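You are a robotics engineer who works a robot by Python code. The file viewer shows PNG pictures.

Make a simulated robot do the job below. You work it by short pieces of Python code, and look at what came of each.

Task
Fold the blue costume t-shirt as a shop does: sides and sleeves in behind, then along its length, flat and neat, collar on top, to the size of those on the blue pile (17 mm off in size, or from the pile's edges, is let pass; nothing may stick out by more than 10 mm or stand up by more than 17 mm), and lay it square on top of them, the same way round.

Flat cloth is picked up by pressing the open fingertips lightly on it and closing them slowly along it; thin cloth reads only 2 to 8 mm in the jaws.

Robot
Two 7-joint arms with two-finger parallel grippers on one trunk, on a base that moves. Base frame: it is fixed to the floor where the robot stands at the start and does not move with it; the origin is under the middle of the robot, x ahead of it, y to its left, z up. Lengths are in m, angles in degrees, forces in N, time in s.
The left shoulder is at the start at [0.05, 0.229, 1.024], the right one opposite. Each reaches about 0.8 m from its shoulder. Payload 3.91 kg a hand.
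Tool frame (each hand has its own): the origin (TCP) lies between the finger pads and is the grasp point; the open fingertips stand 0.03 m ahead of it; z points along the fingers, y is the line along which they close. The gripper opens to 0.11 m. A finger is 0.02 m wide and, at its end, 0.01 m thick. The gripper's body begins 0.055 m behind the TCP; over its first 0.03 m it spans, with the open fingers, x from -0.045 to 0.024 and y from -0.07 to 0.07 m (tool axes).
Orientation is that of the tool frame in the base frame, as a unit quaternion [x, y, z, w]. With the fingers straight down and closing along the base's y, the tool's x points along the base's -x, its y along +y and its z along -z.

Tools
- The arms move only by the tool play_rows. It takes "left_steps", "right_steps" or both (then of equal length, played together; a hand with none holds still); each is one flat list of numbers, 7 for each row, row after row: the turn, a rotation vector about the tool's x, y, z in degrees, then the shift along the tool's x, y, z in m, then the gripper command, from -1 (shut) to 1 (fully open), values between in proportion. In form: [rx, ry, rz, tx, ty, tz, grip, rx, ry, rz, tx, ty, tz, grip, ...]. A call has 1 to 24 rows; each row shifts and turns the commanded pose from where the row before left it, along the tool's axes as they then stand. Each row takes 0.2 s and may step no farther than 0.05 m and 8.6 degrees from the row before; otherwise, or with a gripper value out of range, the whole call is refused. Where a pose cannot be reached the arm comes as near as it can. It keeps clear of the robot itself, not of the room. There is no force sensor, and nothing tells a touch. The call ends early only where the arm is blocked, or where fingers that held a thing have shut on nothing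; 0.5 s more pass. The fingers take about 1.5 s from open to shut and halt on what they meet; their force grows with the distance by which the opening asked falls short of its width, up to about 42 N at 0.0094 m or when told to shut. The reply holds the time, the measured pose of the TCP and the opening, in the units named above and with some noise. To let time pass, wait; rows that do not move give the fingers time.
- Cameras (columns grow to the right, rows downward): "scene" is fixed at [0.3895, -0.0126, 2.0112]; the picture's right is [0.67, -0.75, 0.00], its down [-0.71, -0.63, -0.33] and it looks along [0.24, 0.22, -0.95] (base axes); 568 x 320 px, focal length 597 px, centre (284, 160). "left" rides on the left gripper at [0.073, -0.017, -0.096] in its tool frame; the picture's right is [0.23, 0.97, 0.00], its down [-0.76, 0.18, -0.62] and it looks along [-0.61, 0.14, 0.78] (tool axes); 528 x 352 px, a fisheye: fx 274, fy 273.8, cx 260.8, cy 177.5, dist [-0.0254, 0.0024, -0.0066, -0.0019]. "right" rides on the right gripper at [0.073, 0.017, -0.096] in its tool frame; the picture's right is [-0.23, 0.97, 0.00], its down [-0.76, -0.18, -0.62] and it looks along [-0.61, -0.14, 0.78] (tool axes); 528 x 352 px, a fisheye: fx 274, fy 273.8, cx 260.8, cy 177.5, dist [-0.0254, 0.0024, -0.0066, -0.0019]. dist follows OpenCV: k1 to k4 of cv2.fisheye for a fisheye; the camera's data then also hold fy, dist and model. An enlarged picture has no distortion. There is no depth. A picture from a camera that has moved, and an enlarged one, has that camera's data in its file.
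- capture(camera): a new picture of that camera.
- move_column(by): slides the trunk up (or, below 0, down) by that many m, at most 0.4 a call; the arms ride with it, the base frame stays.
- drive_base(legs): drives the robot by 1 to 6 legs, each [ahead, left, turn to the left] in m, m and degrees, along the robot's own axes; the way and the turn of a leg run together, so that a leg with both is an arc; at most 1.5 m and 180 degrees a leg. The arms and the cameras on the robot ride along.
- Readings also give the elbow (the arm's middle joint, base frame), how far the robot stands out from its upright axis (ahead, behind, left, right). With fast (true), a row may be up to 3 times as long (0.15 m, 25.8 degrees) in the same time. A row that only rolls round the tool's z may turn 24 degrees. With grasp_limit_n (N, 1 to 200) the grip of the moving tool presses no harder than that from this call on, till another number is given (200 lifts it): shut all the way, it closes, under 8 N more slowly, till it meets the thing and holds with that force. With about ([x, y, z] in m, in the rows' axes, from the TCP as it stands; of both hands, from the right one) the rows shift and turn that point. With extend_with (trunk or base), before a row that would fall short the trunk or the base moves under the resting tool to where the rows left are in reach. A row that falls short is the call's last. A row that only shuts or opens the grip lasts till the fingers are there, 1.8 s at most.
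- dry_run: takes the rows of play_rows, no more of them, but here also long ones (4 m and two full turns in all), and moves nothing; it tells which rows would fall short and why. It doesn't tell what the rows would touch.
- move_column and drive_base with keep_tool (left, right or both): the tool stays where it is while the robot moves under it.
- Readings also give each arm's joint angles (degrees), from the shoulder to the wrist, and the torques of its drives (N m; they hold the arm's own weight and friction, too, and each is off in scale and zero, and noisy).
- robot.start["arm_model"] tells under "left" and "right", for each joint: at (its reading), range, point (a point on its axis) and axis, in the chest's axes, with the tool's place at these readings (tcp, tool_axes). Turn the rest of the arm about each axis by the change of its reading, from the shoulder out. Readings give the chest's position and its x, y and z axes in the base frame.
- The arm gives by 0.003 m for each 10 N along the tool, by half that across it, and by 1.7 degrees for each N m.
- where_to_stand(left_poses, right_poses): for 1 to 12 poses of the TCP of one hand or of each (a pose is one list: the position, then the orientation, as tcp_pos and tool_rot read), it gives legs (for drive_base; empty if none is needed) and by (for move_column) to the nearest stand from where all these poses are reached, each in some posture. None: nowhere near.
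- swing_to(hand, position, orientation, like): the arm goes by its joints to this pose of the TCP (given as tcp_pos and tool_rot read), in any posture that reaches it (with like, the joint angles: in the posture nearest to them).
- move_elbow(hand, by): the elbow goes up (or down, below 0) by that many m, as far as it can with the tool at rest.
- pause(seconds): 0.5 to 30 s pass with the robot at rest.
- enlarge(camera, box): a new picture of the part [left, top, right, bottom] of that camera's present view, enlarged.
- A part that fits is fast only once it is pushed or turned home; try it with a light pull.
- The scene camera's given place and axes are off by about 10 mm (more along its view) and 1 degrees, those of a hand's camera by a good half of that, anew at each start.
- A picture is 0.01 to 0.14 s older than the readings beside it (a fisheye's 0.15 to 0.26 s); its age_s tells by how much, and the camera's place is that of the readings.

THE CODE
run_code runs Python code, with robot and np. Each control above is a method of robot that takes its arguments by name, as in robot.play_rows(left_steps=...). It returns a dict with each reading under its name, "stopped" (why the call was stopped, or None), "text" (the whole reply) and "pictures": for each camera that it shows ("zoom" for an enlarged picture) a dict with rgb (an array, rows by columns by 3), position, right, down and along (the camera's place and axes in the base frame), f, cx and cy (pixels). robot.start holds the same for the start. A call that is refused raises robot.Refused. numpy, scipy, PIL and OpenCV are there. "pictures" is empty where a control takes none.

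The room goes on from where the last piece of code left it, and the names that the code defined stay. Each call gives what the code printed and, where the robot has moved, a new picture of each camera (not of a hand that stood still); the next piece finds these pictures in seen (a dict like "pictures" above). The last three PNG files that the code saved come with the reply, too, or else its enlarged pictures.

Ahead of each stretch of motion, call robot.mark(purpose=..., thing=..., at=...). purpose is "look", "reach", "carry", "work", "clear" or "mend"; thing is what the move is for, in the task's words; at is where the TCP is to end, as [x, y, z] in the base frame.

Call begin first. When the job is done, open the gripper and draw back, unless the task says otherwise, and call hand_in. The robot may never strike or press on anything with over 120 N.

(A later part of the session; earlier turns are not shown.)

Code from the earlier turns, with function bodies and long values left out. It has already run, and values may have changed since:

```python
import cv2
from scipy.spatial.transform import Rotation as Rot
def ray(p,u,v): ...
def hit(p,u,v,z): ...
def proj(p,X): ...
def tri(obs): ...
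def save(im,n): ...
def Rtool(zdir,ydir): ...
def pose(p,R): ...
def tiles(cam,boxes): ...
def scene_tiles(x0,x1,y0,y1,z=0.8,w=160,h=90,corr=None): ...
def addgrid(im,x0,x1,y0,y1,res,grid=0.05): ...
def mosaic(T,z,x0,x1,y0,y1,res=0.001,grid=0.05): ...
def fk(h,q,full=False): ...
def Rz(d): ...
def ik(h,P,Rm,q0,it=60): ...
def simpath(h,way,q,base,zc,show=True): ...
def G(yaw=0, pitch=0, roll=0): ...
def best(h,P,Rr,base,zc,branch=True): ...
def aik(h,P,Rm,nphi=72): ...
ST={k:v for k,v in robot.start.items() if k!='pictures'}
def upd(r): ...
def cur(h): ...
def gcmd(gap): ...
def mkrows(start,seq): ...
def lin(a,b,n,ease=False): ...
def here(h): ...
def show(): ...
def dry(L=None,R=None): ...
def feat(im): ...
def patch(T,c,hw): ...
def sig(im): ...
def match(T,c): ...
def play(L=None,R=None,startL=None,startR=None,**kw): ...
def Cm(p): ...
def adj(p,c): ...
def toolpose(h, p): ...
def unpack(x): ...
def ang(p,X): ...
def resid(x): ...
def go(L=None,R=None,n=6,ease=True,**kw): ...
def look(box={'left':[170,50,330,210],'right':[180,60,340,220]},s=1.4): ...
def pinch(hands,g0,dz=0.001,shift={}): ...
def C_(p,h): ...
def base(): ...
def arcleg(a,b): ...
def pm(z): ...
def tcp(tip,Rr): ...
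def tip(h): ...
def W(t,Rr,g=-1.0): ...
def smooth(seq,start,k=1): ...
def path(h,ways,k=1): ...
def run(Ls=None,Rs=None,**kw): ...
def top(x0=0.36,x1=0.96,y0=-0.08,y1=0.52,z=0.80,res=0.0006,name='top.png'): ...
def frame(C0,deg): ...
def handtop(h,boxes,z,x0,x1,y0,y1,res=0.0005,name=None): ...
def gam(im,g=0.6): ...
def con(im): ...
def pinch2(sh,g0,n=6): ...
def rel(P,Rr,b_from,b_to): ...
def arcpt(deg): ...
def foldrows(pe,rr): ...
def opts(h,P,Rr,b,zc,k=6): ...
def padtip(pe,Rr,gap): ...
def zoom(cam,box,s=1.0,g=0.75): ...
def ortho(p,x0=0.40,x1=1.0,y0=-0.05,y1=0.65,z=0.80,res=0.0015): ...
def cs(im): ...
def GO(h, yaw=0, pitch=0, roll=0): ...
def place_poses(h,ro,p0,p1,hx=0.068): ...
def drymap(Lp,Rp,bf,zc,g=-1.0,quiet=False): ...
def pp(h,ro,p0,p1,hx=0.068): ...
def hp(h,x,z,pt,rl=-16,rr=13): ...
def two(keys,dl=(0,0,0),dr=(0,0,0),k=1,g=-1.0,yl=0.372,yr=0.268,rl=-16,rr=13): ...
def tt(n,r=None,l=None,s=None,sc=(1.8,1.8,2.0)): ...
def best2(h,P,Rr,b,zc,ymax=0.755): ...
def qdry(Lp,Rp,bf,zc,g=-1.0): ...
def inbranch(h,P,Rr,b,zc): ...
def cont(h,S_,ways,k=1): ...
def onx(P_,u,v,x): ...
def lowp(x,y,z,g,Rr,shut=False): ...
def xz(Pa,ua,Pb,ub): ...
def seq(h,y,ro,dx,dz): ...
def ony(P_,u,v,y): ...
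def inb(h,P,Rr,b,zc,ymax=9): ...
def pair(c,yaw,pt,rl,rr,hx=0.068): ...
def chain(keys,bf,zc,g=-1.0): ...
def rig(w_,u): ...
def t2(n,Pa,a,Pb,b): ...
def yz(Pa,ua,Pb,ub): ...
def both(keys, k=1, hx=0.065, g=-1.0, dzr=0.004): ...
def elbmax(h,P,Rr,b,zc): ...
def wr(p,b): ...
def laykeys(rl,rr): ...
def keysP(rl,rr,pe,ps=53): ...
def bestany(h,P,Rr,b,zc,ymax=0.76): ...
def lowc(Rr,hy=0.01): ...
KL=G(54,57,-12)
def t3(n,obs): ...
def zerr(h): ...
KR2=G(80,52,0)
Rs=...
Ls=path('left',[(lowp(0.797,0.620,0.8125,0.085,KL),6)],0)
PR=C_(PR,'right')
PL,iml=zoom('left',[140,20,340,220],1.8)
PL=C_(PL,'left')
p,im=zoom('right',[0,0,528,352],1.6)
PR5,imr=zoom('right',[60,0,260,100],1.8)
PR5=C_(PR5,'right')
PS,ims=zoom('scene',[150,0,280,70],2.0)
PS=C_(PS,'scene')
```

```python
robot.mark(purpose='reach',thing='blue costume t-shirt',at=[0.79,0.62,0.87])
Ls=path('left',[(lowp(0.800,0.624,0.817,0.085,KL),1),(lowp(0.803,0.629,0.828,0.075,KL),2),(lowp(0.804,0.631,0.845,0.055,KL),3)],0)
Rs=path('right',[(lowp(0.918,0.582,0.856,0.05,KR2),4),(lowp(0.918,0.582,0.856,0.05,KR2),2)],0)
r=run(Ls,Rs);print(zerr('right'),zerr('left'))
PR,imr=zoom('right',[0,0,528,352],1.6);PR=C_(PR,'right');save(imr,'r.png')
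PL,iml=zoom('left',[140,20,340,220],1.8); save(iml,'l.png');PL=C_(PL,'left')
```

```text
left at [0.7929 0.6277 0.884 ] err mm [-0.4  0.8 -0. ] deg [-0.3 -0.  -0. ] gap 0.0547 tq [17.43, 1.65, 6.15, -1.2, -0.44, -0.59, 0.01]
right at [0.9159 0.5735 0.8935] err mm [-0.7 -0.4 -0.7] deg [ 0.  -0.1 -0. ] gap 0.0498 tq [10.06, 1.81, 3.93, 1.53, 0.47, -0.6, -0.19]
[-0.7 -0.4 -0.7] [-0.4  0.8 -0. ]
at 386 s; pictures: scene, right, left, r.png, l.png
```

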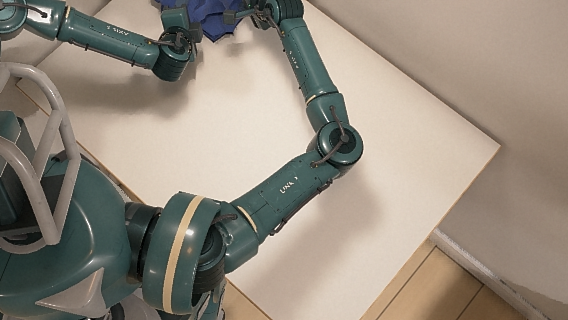

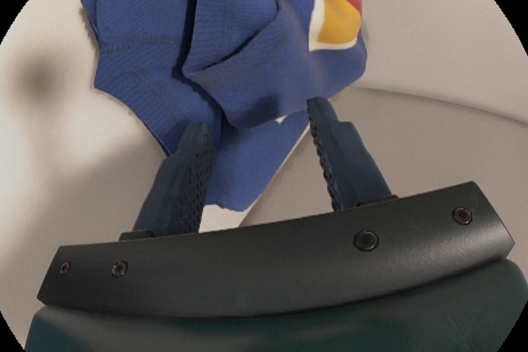

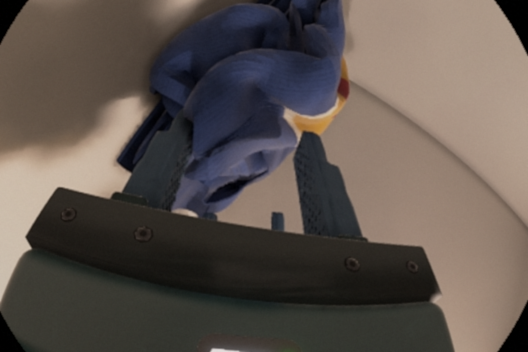

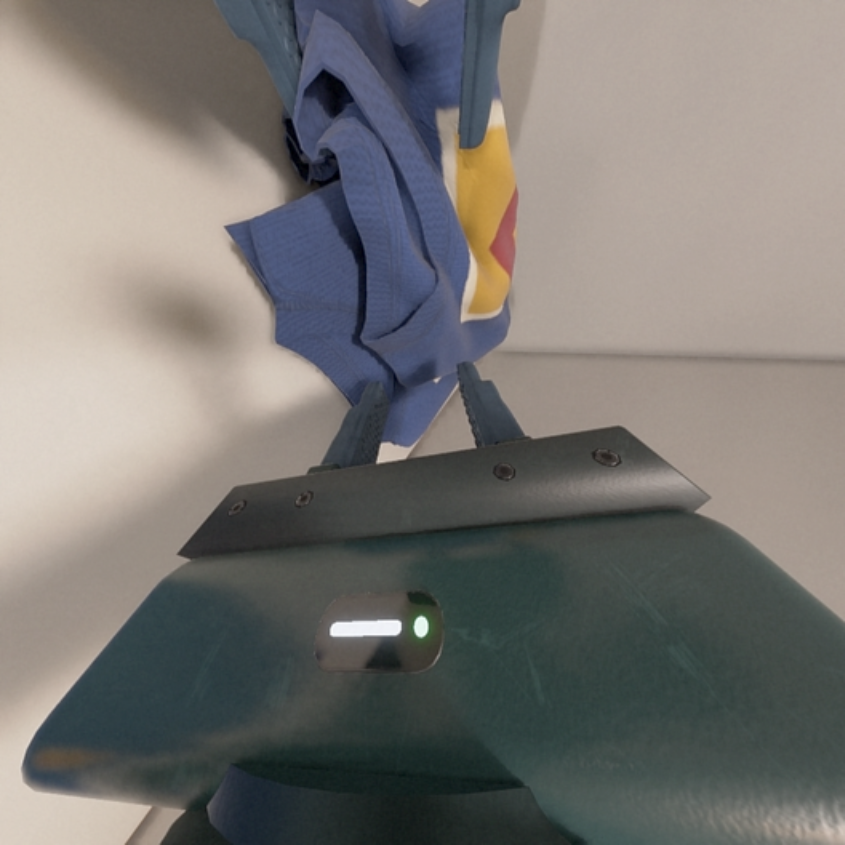

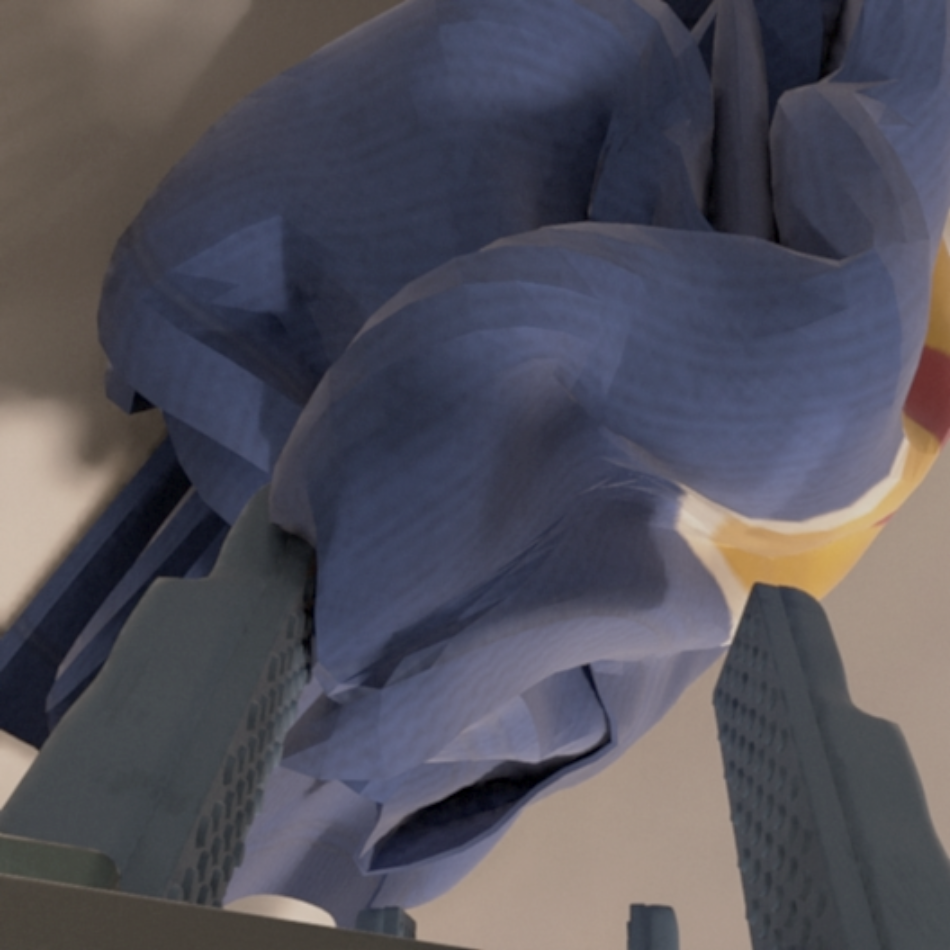

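```python
PL,iml=zoom('left',[150,90,250,190],1.8); save(iml,'l.png');PL=C_(PL,'left')
p,r=cur('left')
for d in (0,0.01,0.02,0.03):
    print(d,[(proj(PL,p+r.apply([sx,-0.0274,0.03-d]))*1.8).round() for sx in (0.01,-0.01)],[(proj(PR,p+r.apply([sx,-0.0274,0.03-d]))*1.6).round() for sx in (0.01,-0.01)])
im=imr[0:260,190:450];save(cv2.resize(im,None,fx=3.5,fy=3.5,interpolation=cv2.INTER_CUBIC),'r.png')
```

```text
0 [array([522., 235.]), array([494., 520.])] [array([327.,  92.]), array([325., 144.])]
0.01 [array([490., 311.]), array([463., 605.])] [array([312.,  51.]), array([311., 111.])]
0.02 [array([454., 396.]), array([429., 700.])] [array([292.,  -3.]), array([291.,  69.])]
0.03 [array([412., 493.]), array([390., 806.])] [array([265., -75.]), array([265.,  11.])]
at 386 s; pictures: l.png, r.png
```

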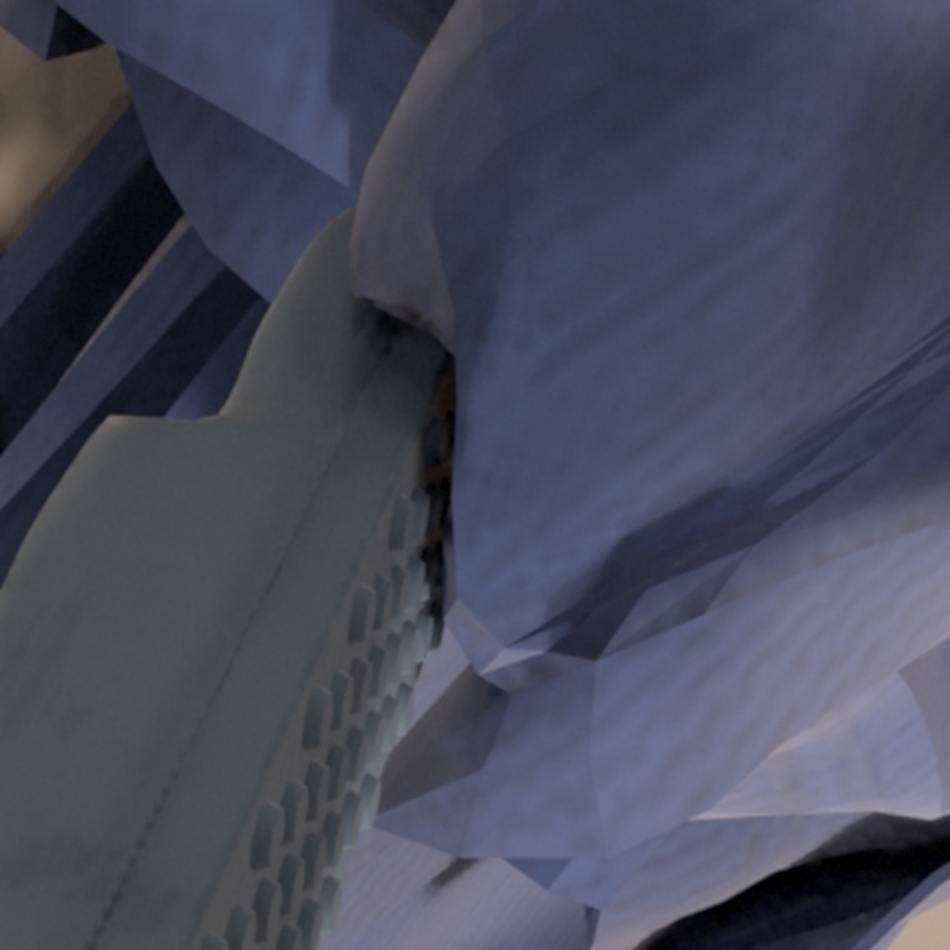

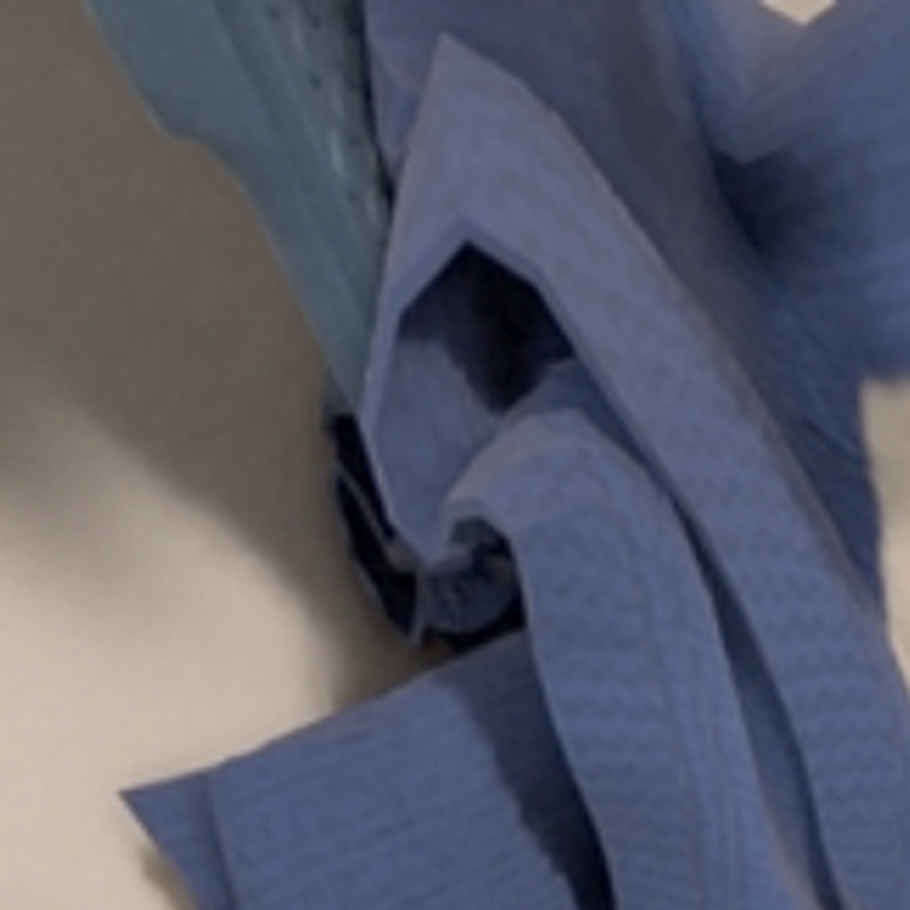

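```python
robot.mark(purpose='reach',thing='blue costume t-shirt',at=[0.785,0.612,0.862])
Ls=path('left',[(lowp(0.8045,0.632,0.845,0.004,KL),5),(lowp(0.8045,0.632,0.845,0.004,KL,True),2)],0)
r=run(Ls,None);print(ST['left_finger_gap'])
robot.mark(purpose='carry',thing='blue costume t-shirt',at=[0.79,0.585,0.92])
KL2=G(70,57,-12)
Ls=path('left',[(W((0.803,0.610,0.905),KL2),5)],1)
r=run(Ls,None);print(ST['left_finger_gap'])
PR,imr=zoom('right',[0,0,528,352],1.6);PR=C_(PR,'right');save(imr,'r.png')
PL,iml=zoom('left',[60,0,400,240],1.8); save(iml,'l.png');PL=C_(PL,'left')
```

```text
left at [0.7856 0.618  0.8632] err mm [-0.   1.4  0.5] deg [ 0.  -0.3  0. ] gap 0.0053 tq [15.47, 0.87, 5.62, -0.82, -0.15, -0.29, -0.05]
0.0053
left at [0.7882 0.59   0.9208] err mm [-0.5  1.  -0.2] deg [-0.2  0.1 -0.4] gap 0.0046 tq [16.92, 1.83, 5.74, -1.59, -0.47, -0.44, -0.07]
0.0046
at 399 s; pictures: scene, left, r.png, l.png
```

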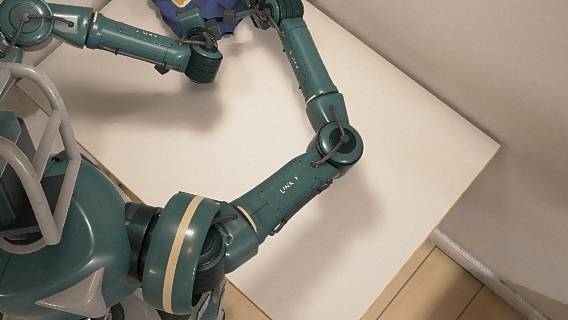

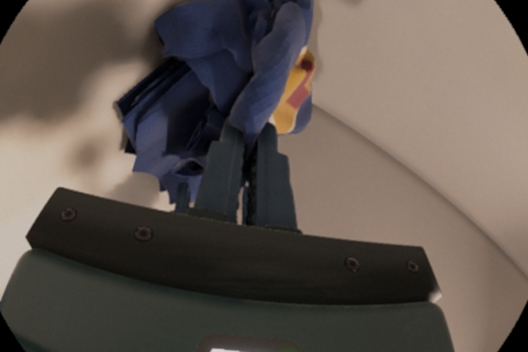

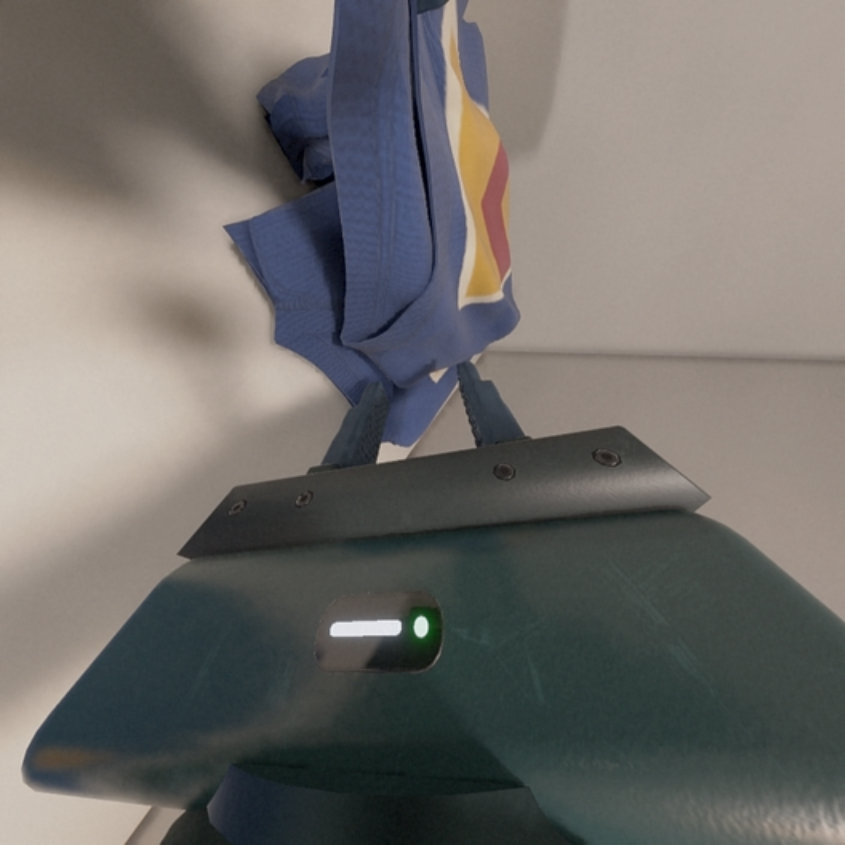

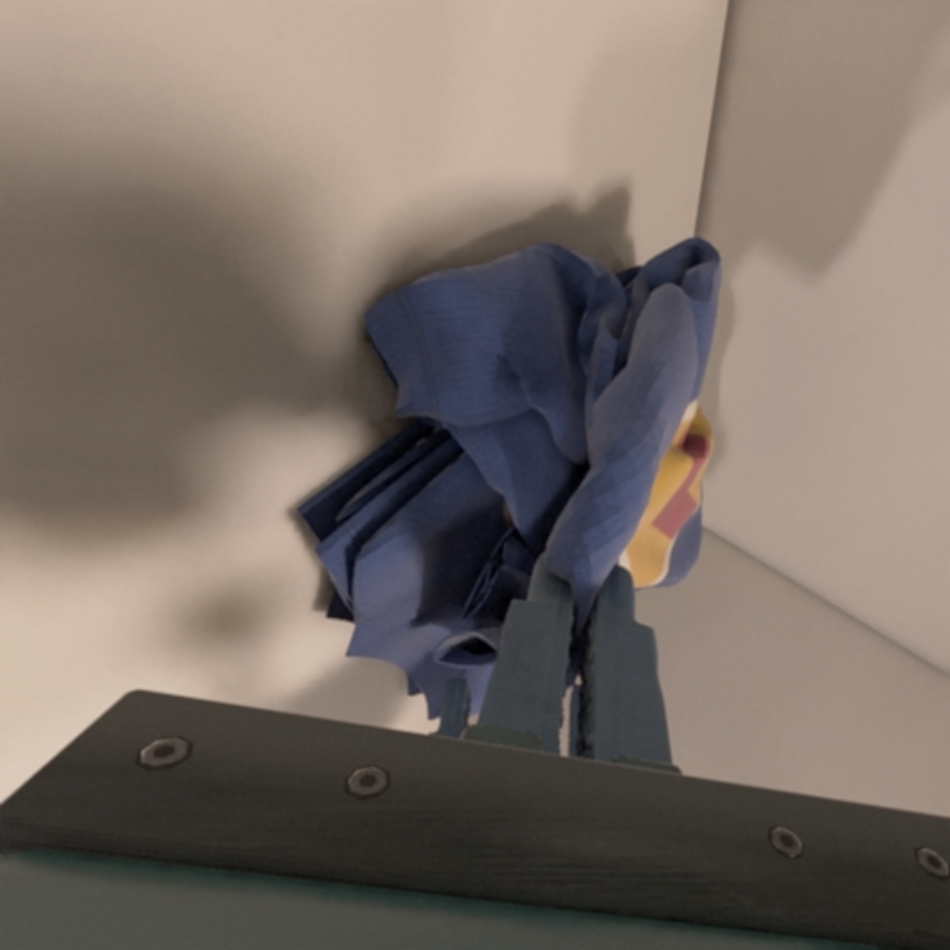

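```python
PR,imr=zoom('right',[150,20,330,180],1.8);PR=C_(PR,'right');save(imr,'r.png')
PL,iml=zoom('left',[150,140,240,230],1.8); save(iml,'l.png');PL=C_(PL,'left')
```

```text
at 399 s; pictures: r.png, l.png
```

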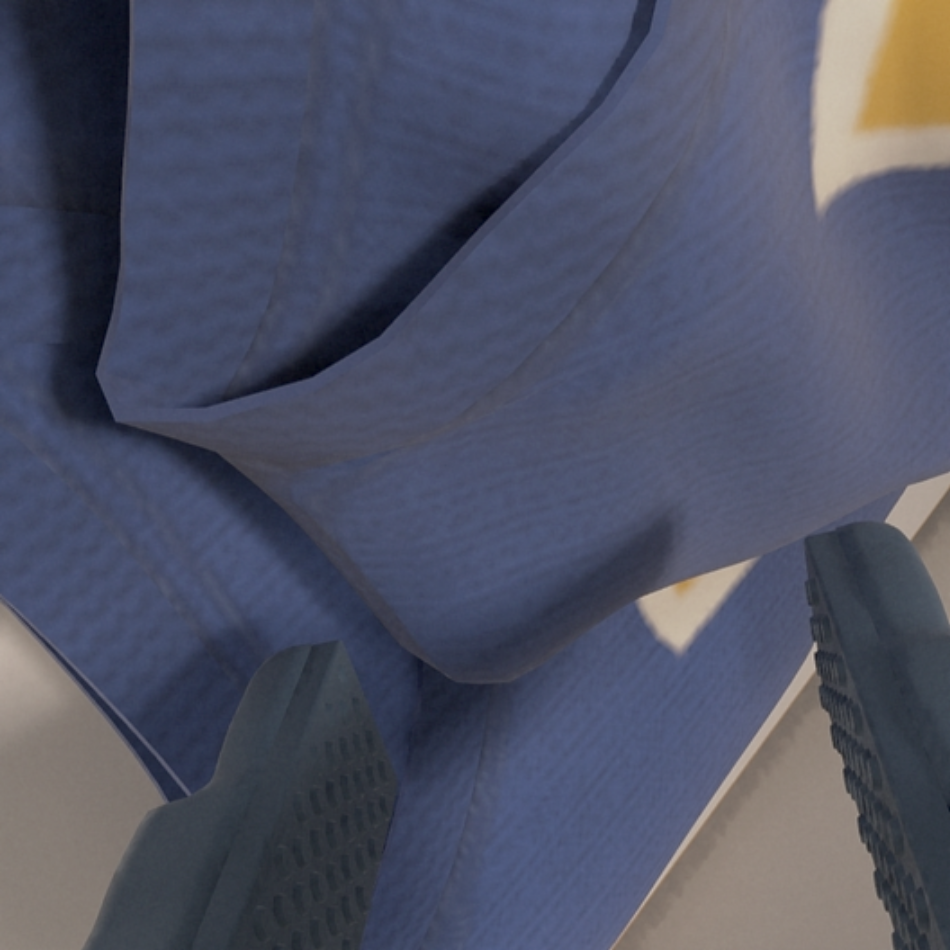

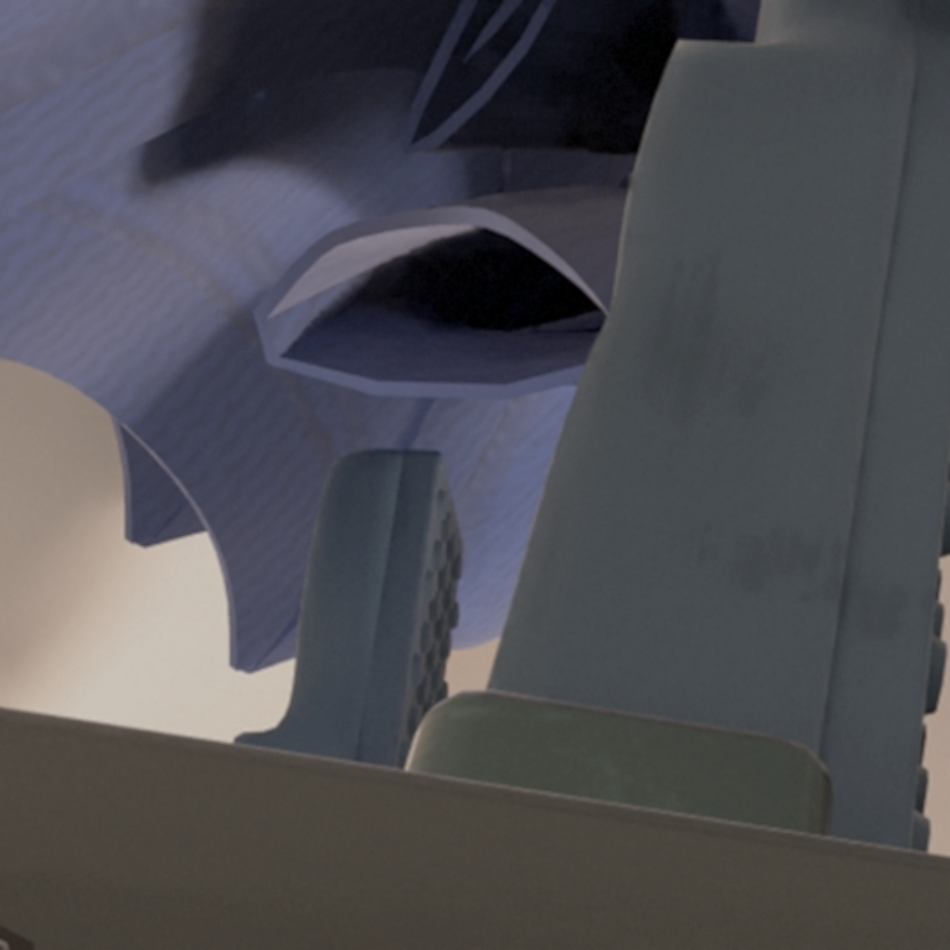

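```python
tt('far collar tip',r=(116,421),l=(270,362),sc=(1.8,1.8,2))
robot.mark(purpose='carry',thing='blue costume t-shirt',at=[0.78,0.57,0.97])
KL3=G(62,57,-12)
Ls=path('left',[(W((0.800,0.585,0.955),KL3),4)],1)
Rs=path('right',[(lowp(0.915,0.562,0.858,0.05,KR2),4)],1)
r=run(Ls,Rs);print(ST['left_finger_gap'])
PR,imr=zoom('right',[100,0,340,190],1.8);PR=C_(PR,'right');save(imr,'r.png')
PL,iml=zoom('left',[100,60,300,240],1.8); save(iml,'l.png');PL=C_(PL,'left')
```

```text
far collar tip [0.879  0.5782 0.8459] [array([-3.6,  1.2]), array([ 4.3, -1.4])]
left at [0.7822 0.5677 0.9708] err mm [-0.7  1.5 -0.2] deg [-0.3  0.1 -0. ] gap 0.0046 tq [15.76, 2.08, 6.52, -1.84, -0.52, -0.43, -0.1]
right at [0.9134 0.5536 0.8959] err mm [-0.2 -0.3 -0.3] deg [-0.1 -0.2 -0.1] gap 0.0498 tq [9.36, 1.97, 4.14, 1.31, 0.45, -0.64, -0.17]
0.0046
at 400 s; pictures: scene, right, left, r.png, l.png
```

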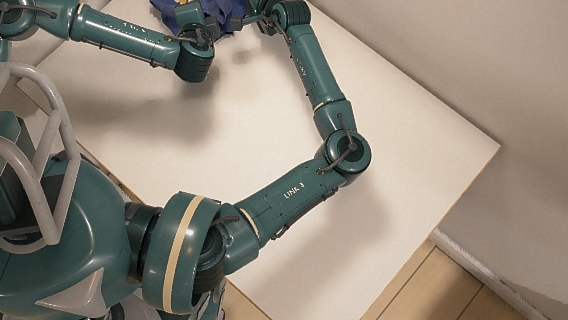

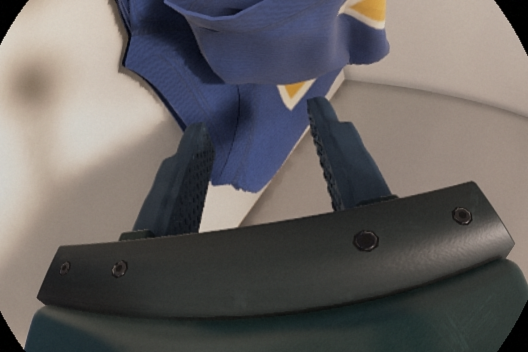

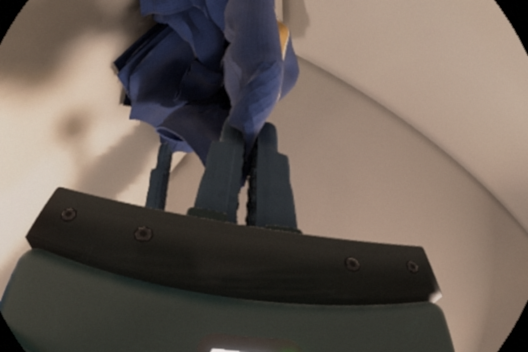

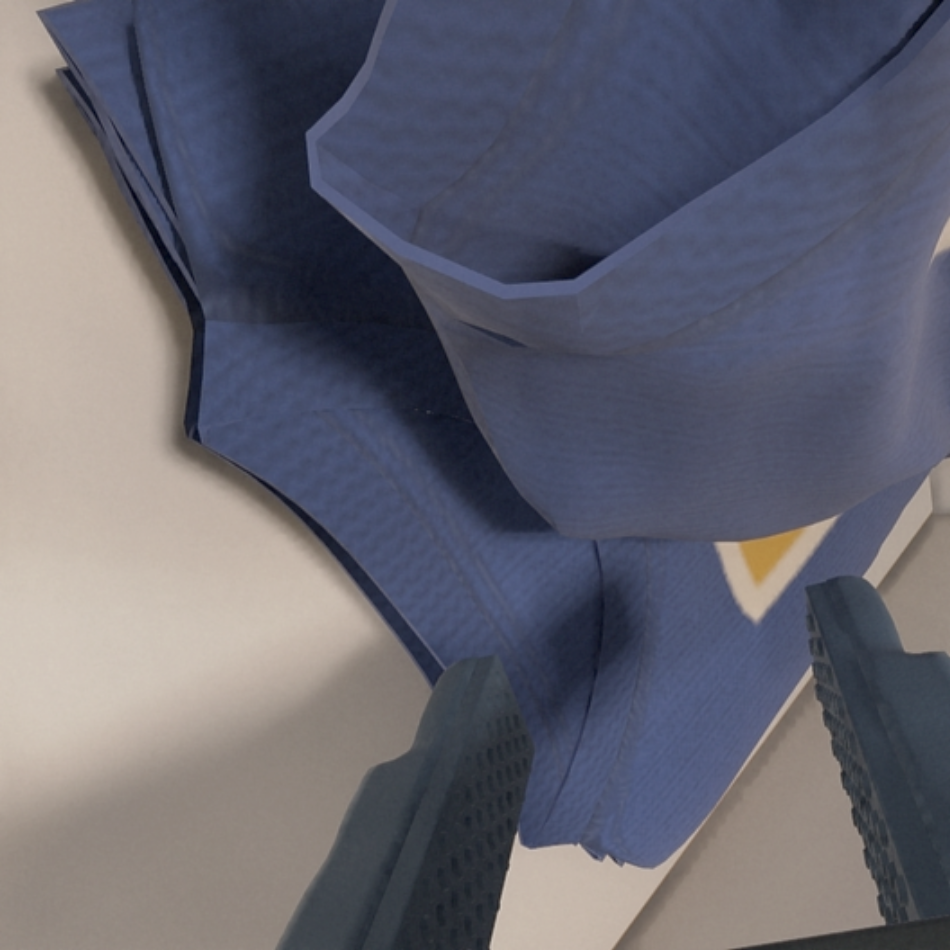

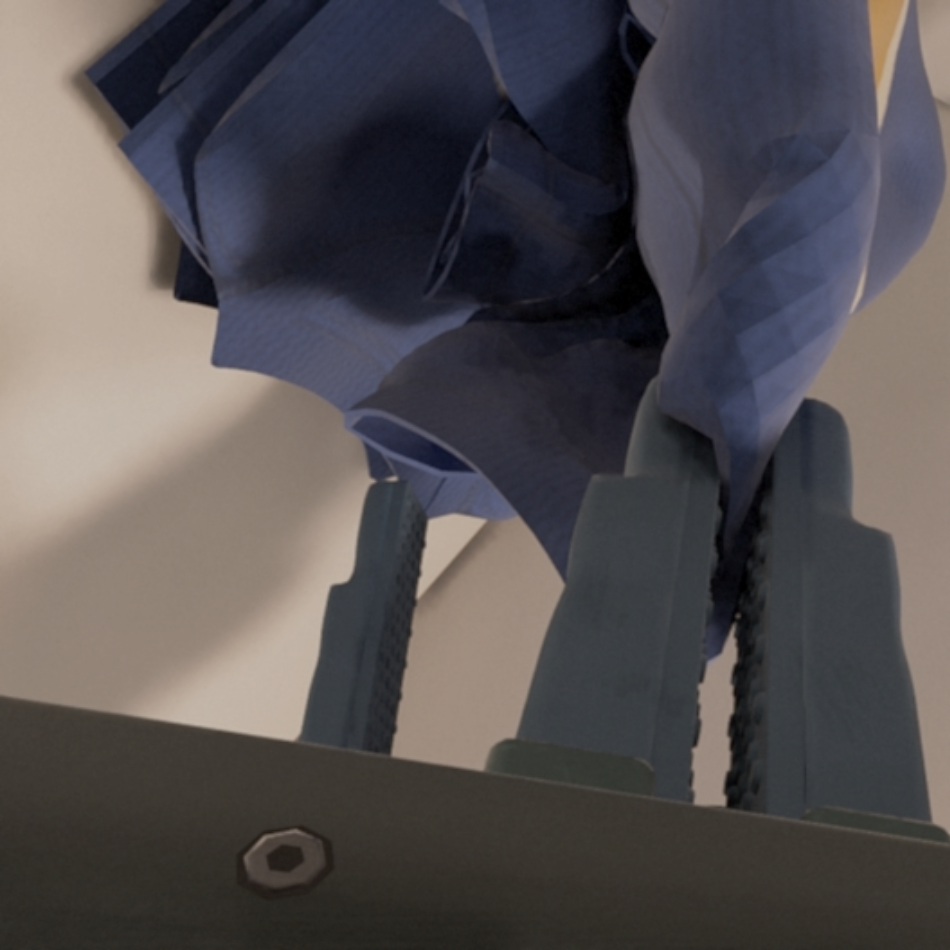

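```python
tt('far collar tip',r=(311,186),l=(346,425))
tt('far collar tip b',r=(308,133),l=(352,408))
tt('rib seam',r=(430,315),l=(380,385))
tt('far shoulder',r=(560,537),l=(470,318))
tt('pile near tip',r=(203,440),l=(212,364))
print(hit(PR,203/1.8,440/1.8,0.825),hit(PR,522/1.8,845/1.8,0.825))
for y in (0.57,0.58,0.59,0.6): 
    X=ony(PR,560/1.8,537/1.8,y);X2=ony(PR,430/1.8,315/1.8,y);print(X,(proj(PL,X)*1.8).round(),X2,(proj(PL,X2)*1.8).round())
```

```text
far collar tip [0.8432 0.5613 0.8735] [array([-5.4,  0. ]), array([ 2.8, -0.4])]
far collar tip b [0.8399 0.5639 0.8741] [array([-2.9, -0.1]), array([ 1.5, -0.2])]
rib seam [0.8591 0.5743 0.8621] [array([-9.8,  0.1]), array([ 6.1, -0.3])]
far shoulder [0.9151 0.6102 0.8238] [array([ 0.1, -0.1]), array([-0.1,  0. ])]
pile near tip [0.8642 0.5559 0.8221] [array([-4. ,  0.5]), array([ 2.7, -0.7])]
[0.8640894  0.55579502 0.825     ] [0.96530375 0.55969355 0.825     ]
[0.8873 0.57   0.8762] [474. 491.] [0.8583 0.57   0.8715] [407. 422.]
[0.8942 0.58   0.8631] [472. 442.] [0.8609 0.58   0.8577] [399. 359.]
[0.9011 0.59   0.8501] [471. 397.] [0.8634 0.59   0.8439] [390. 299.]
[0.908 0.6   0.837] [470. 356.] [0.866  0.6    0.8302] [383. 244.]
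at 400 s; pictures: none, as the robot has not moved
```

```python
for uv in [(380,385),(405,358),(440,335),(470,318),(560,320),(425,297)]:
    print(uv,[hit(PL,uv[0]/1.8,uv[1]/1.8,z).round(3) for z in (0.838,0.85,0.86)])
PL2,iml=zoom('left',[150,90,230,170],1.8,0.55); save(iml,'l.png');PL2=C_(PL2,'left')
PS,ims=zoom('scene',[185,0,265,45],2.0);PS=C_(PS,'scene');save(ims,'s.png')
```

```text
(380, 385) [array([0.888, 0.577, 0.838]), array([0.872, 0.575, 0.85 ]), array([0.859, 0.573, 0.86 ])]
(405, 358) [array([0.888, 0.586, 0.838]), array([0.872, 0.583, 0.85 ]), array([0.859, 0.581, 0.86 ])]
(440, 335) [array([0.892, 0.596, 0.838]), array([0.876, 0.593, 0.85 ]), array([0.862, 0.59 , 0.86 ])]
(470, 318) [array([0.896, 0.605, 0.838]), array([0.88 , 0.601, 0.85 ]), array([0.866, 0.598, 0.86 ])]
(560, 320) [array([0.926, 0.628, 0.838]), array([0.907, 0.622, 0.85 ]), array([0.892, 0.617, 0.86 ])]
(425, 297) [array([0.878, 0.599, 0.838]), array([0.863, 0.595, 0.85 ]), array([0.851, 0.592, 0.86 ])]
at 400 s; pictures: l.png, s.png
```

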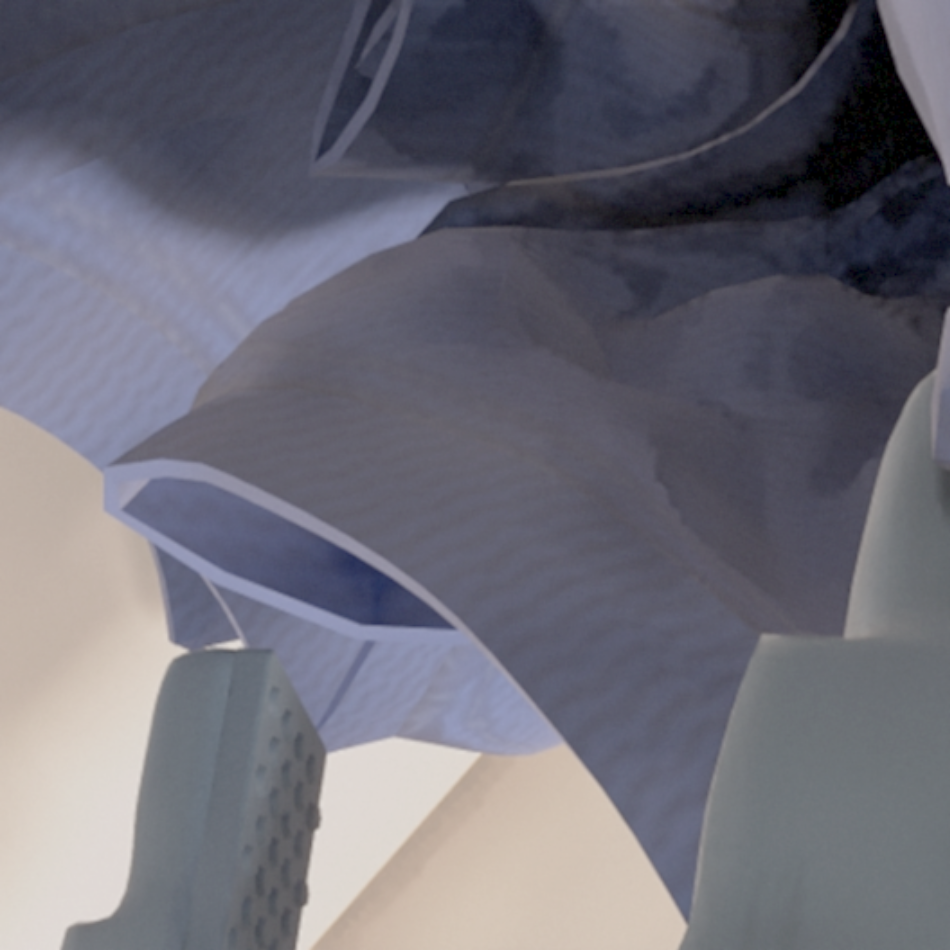

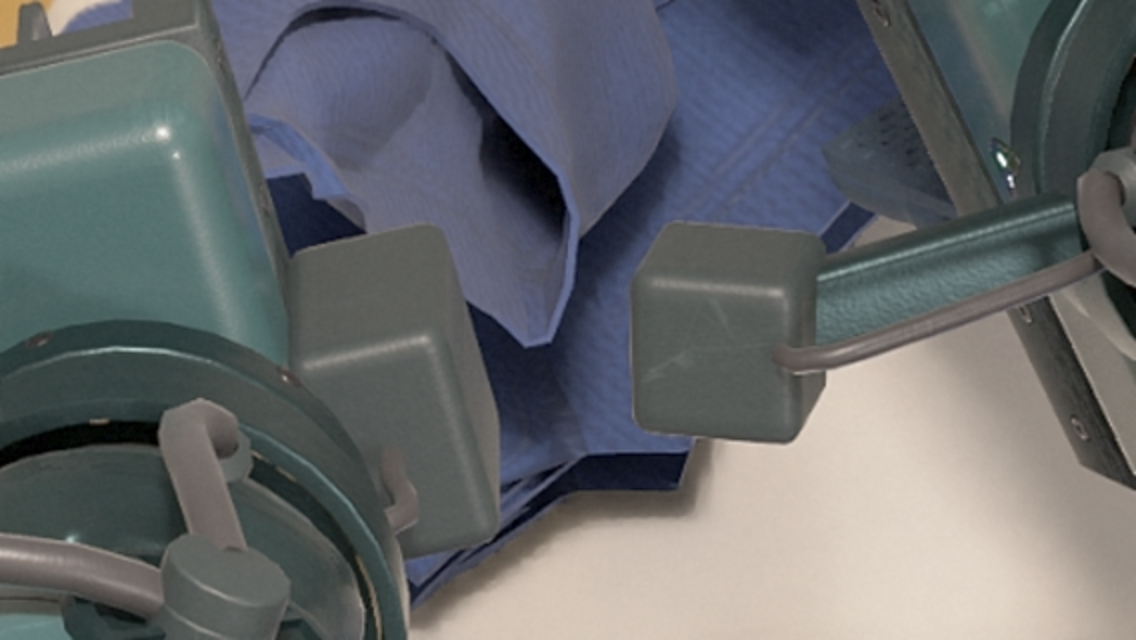

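```python
t3('tip',[(PR,(311,186),1.8),(PL2,(106,505),1.8),(PS,(550,343),2)])
t3('corner',[(PR,(560,537),1.8),(PS,(676,100),2)])
t3('corner3',[(PR,(560,537),1.8),(PS,(676,100),2),(PL2,(420,237),1.8)])
t3('mid',[(PR,(510,480),1.8),(PS,(645,165),2)])
t3('mid3',[(PR,(510,480),1.8),(PS,(645,165),2),(PL2,(295,300),1.8)])
t3('rib',[(PR,(430,315),1.8),(PS,(582,237),2),(PL2,(192,410),1.8)])
show()
```

```text
tip [0.8423 0.5605 0.8732] [array([-12.7,  -4.1]), array([-0. , -2.5]), array([-0., -7.])]
corner [0.8881 0.5748 0.8705] [array([-2.5, -8.8]), array([ 6.2, -3.7])]
corner3 [0.9082 0.6032 0.8282] [array([-10.7,  -5.2]), array([ -4.6, -19.4]), array([-12.4,   9.7])]
mid [0.8799 0.5755 0.8628] [array([-6.3, -7.5]), array([ 4.1, -6.4])]
mid3 [0.8894 0.5898 0.8388] [array([-11.8,  -2. ]), array([-1.9, -8.8]), array([6.5, 3.2])]
rib [0.86   0.5734 0.8626] [array([-8.9,  5.9]), array([-3.7,  3.4]), array([21.4,  1.9])]
left [0.7822, 0.5677, 0.9708] [0.26, 0.837, 0.436, 0.204] gap 0.0046 q [107.0, -9.2, -110.5, 84.4, 56.5, -92.7, 34.2] tq [15.76, 2.08, 6.52, -1.84, -0.52, -0.43, -0.1] elb [0.514, 0.6839, 1.171]
right [0.9134, 0.5536, 0.8959] [0.078, 0.896, 0.436, 0.04] gap 0.0498 q [70.4, 39.6, -72.2, 76.9, -84.9, 42.7, -117.0] tq [9.36, 1.97, 4.14, 1.31, 0.45, -0.64, -0.17] elb [0.7289, 0.15, 1.011]
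base [0.2852, 0.3839, 27.2] chest [0.2844, 0.3846, 1.0895] out [0.67, 0.3, 0.3, 0.48] t 400.0
at 400 s; pictures: none, as the robot has not moved
```

```python
KL3=G(42,57,-12);KR3=G(90,52,0)
Ls=path('left',[(W((0.800,0.582,0.975),KL3),4),(W((0.800,0.582,0.975),KL3),2)],0)
Rs=path('right',[(lowp(0.905,0.555,0.858,0.05,KR2),2),(lowp(0.872,0.552,0.856,0.05,KR3),4)],0)
L2=cont('left',Ls,[(W((0.800,0.582,0.975),KL3),3)],0);R2=cont('right',Rs,[(lowp(0.865,0.60,0.856,0.05,KR3),3)],0)
r=dry(L2,R2)
```

```text
every row is in reach
at 400 s; pictures: scene
```

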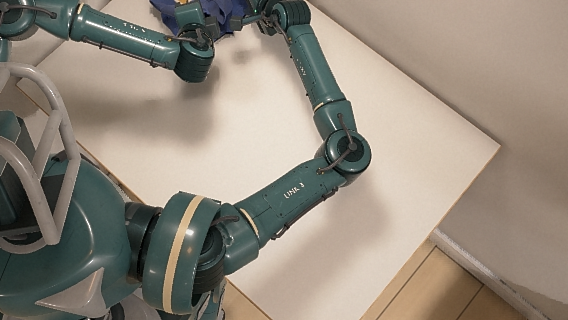

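```python
robot.mark(purpose='reach',thing='blue costume t-shirt',at=[0.872,0.543,0.894])
r=run(Ls,Rs);print(zerr('right'),zerr('left'));show()
PR0=PR
PR,imr=zoom('right',[100,0,340,190],1.8);PR=C_(PR,'right');save(imr,'r.png')
PL,iml=zoom('left',[100,60,300,240],1.8,0.6); save(iml,'l.png');PL=C_(PL,'left')
```

```text
left at [0.7767 0.5719 0.9906] err mm [-0.8  1.7 -0.4] deg [-0.4  0.1 -0.1] gap 0.0046 tq [15.33, 1.64, 6.9, -1.62, -0.48, -0.38, -0.01]
right at [0.872  0.5432 0.8943] err mm [ 0.  -0.6  0.1] deg [ 0.1 -0.2 -0.1] gap 0.0498 tq [8.99, 1.6, 4.12, 1.57, 0.64, -0.57, -0.18]
[ 0.  -0.6  0.1] [-0.8  1.7 -0.4]
left [0.7767, 0.5719, 0.9906] [0.401, 0.779, 0.393, 0.278] gap 0.0046 q [110.6, 2.5, -109.6, 99.2, 49.4, -79.0, 25.6] tq [15.33, 1.64, 6.9, -1.62, -0.48, -0.38, -0.01] elb [0.4869, 0.74, 1.192]
right [0.872, 0.5432, 0.8943] [0.0, 0.898, 0.439, 0.002] gap 0.0498 q [67.7, 42.8, -69.9, 82.9, -78.7, 46.7, -126.6] tq [8.99, 1.6, 4.12, 1.57, 0.64, -0.57, -0.18] elb [0.724, 0.132, 1.0052]
base [0.2852, 0.3839, 27.2] chest [0.2844, 0.3845, 1.0895] out [0.62, 0.3, 0.3, 0.5] t 402.1
at 402 s; pictures: scene, right, left, r.png, l.png
```

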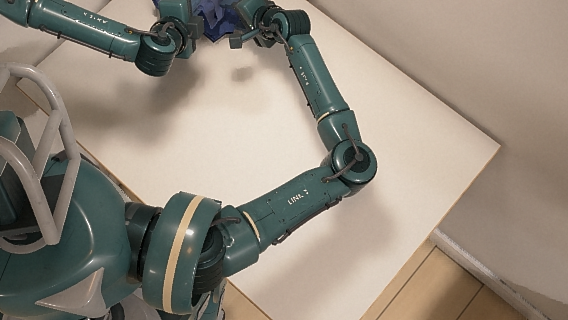

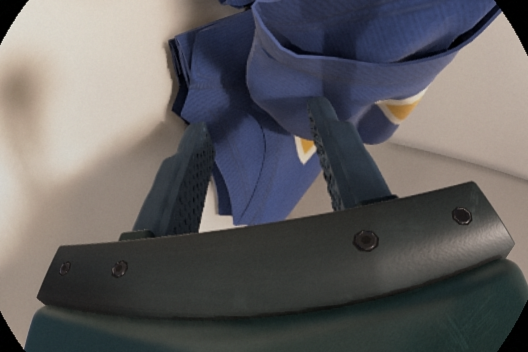

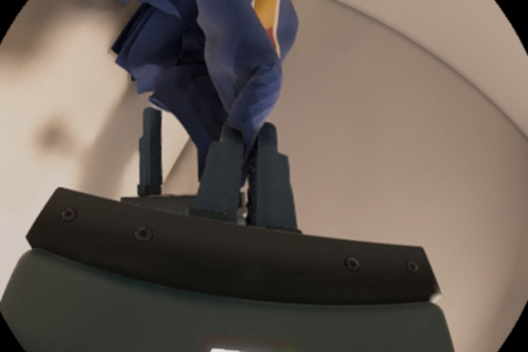

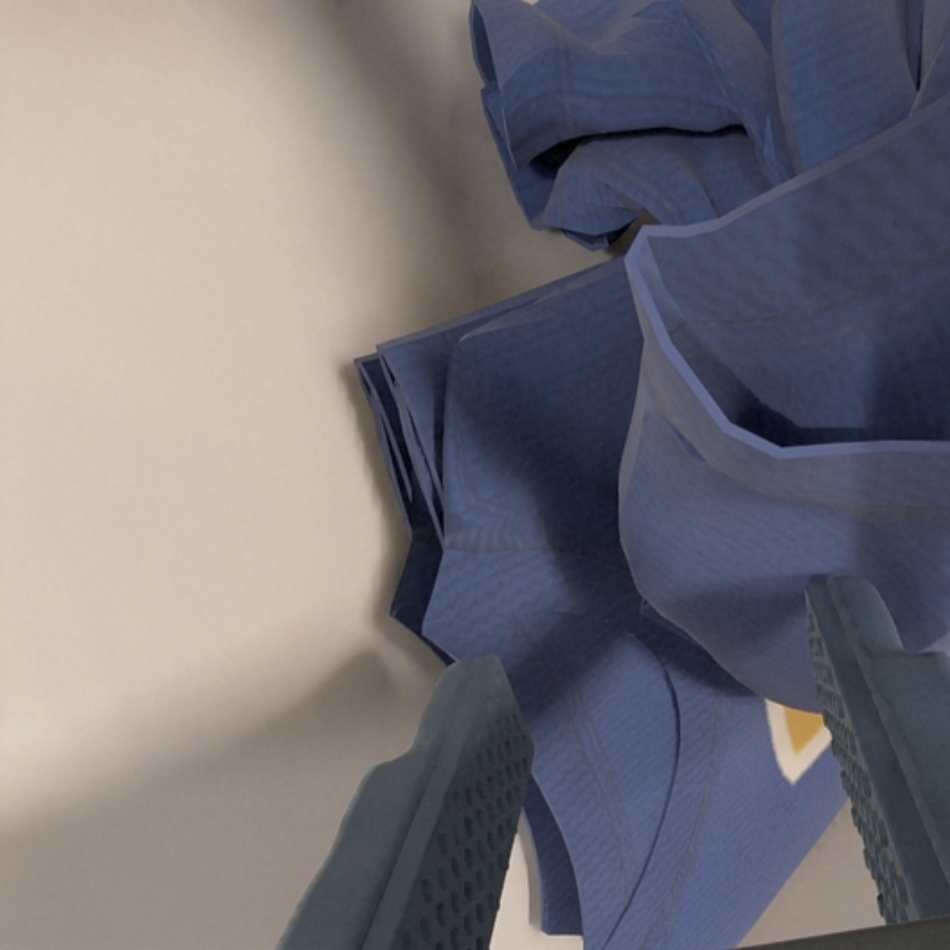

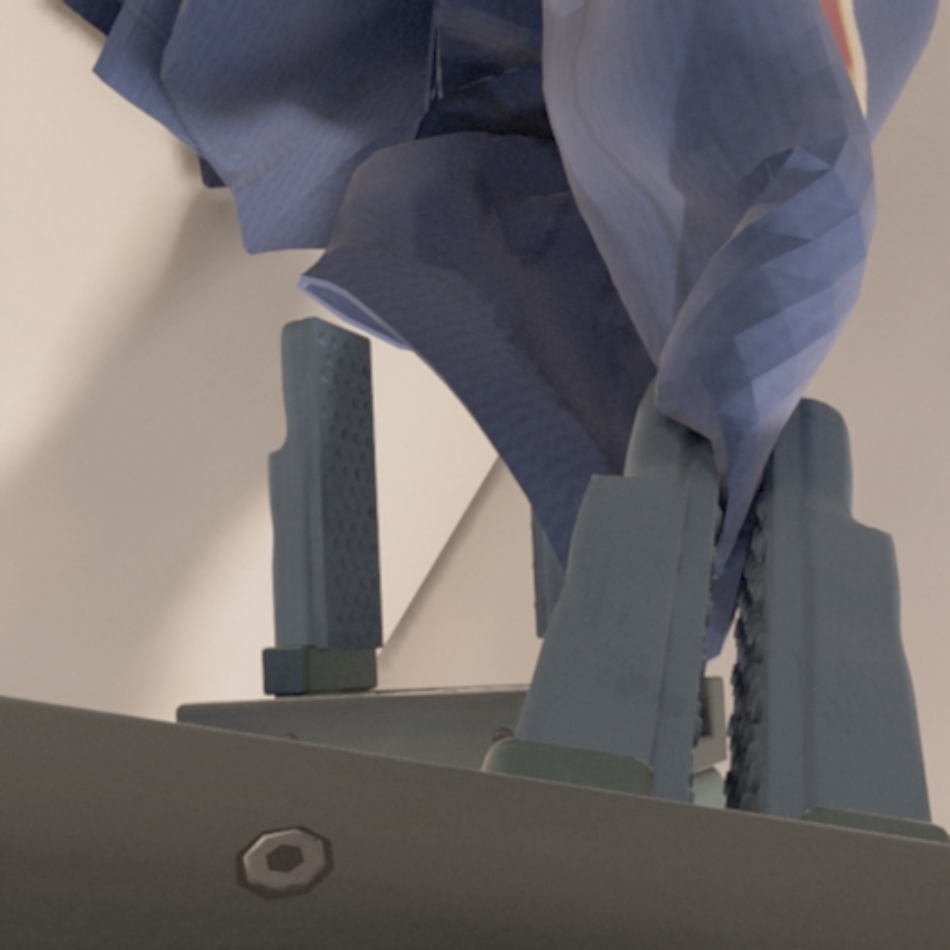

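```python
tt('tip',r=(627,260),l=(299,285))
tt('rib',r=(640,400),l=(328,250))
tt('mid',r=(620,510),l=(345,190))
tt('mid2',r=(640,598),l=(375,152))
tt('flap?',r=(642,610),l=(417,135))
for uv in [(620,510),(640,598),(700,650),(765,698)]:
    print(uv,[(ony(PR,uv[0]/1.8,uv[1]/1.8,y).round(3).tolist(),(proj(PL,ony(PR,uv[0]/1.8,uv[1]/1.8,y))*1.8).round().tolist()) for y in (0.575,0.59,0.605)])
```

```text
tip [0.8135 0.5643 0.8871] [array([-9. , -5.5]), array([7.2, 0.5])]
rib [0.8287 0.5708 0.8769] [array([-13.1,  -7.6]), array([11.6,  1.7])]
mid [0.8476 0.5808 0.857 ] [array([-12.5,  -6.9]), array([12.6,  2.5])]
mid2 [0.8684 0.591  0.8433] [array([-16.8,  -9.7]), array([18.3,  5.2])]
flap? [0.8772 0.5985 0.8388] [array([-8.2, -4.4]), array([9.1, 2.5])]
(620, 510) [([0.847, 0.575, 0.867], [388.0, 243.0]), ([0.853, 0.59, 0.852], [392.0, 156.0]), ([0.86, 0.605, 0.837], [395.0, 74.0])]
(640, 598) [([0.863, 0.575, 0.867], [430.0, 265.0]), ([0.871, 0.59, 0.852], [439.0, 187.0]), ([0.88, 0.605, 0.836], [446.0, 115.0])]
(700, 650) [([0.871, 0.575, 0.878], [488.0, 302.0]), ([0.881, 0.59, 0.864], [502.0, 230.0]), ([0.891, 0.605, 0.851], [515.0, 163.0])]
(765, 698) [([0.879, 0.575, 0.89], [543.0, 338.0]), ([0.89, 0.59, 0.878], [564.0, 271.0]), ([0.901, 0.605, 0.867], [582.0, 210.0])]
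at 402 s; pictures: none, as the robot has not moved
```

```python
def tilt(Rr,a): return Rr*Rot.from_euler('z',a,degrees=True)
for a in (30,-30):
    n=tilt(KR3,a).apply([0,1,0]);n=n if n[2]>0 else -n;print(a,n.round(2),tilt(KR3,a).apply([0.073,0.017,-0.126]).round(3))
```

```text
30 [0.5  0.53 0.68] [-0.055 -0.068  0.118]
-30 [-0.5   0.53  0.68] [-0.072 -0.113  0.06 ]
at 402 s; pictures: none, as the robot has not moved
```

```python
KR4=tilt(KR3,28)
Rs=path('right',[(lowp(0.838,0.553,0.858,0.075,KR4),4),(lowp(0.836,0.580,0.8572,0.075,KR4),3),(lowp(0.838,0.598,0.859,0.075,KR4),2)],0)
r=dry(None,Rs)
p,Rr,_=Rs[-1];print('cam',(p+Rr.apply([0.073,0.017,-0.096])).round(3))
pl_,rl_=cur('left');print('cam in left tool',rl_.inv().apply(p+Rr.apply([0.073,0.017,-0.096])-pl_).round(3))
for s_ in Rs: print(rl_.inv().apply(s_[0]+s_[1].apply([0.073,0.017,-0.096])-pl_).round(3))
```

```text
every row is in reach
cam [0.799 0.549 1.001]
cam in left tool [-0.032  0.01   0.002]
[-0.082 -0.036 -0.01 ]
[-0.077 -0.026 -0.012]
[-0.073 -0.017 -0.014]
[-0.07  -0.008 -0.015]
[-0.062 -0.005 -0.012]
[-0.054 -0.002 -0.008]
[-0.046  0.001 -0.005]
[-0.039  0.005 -0.002]
[-0.032  0.01   0.002]
at 402 s; pictures: scene
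```

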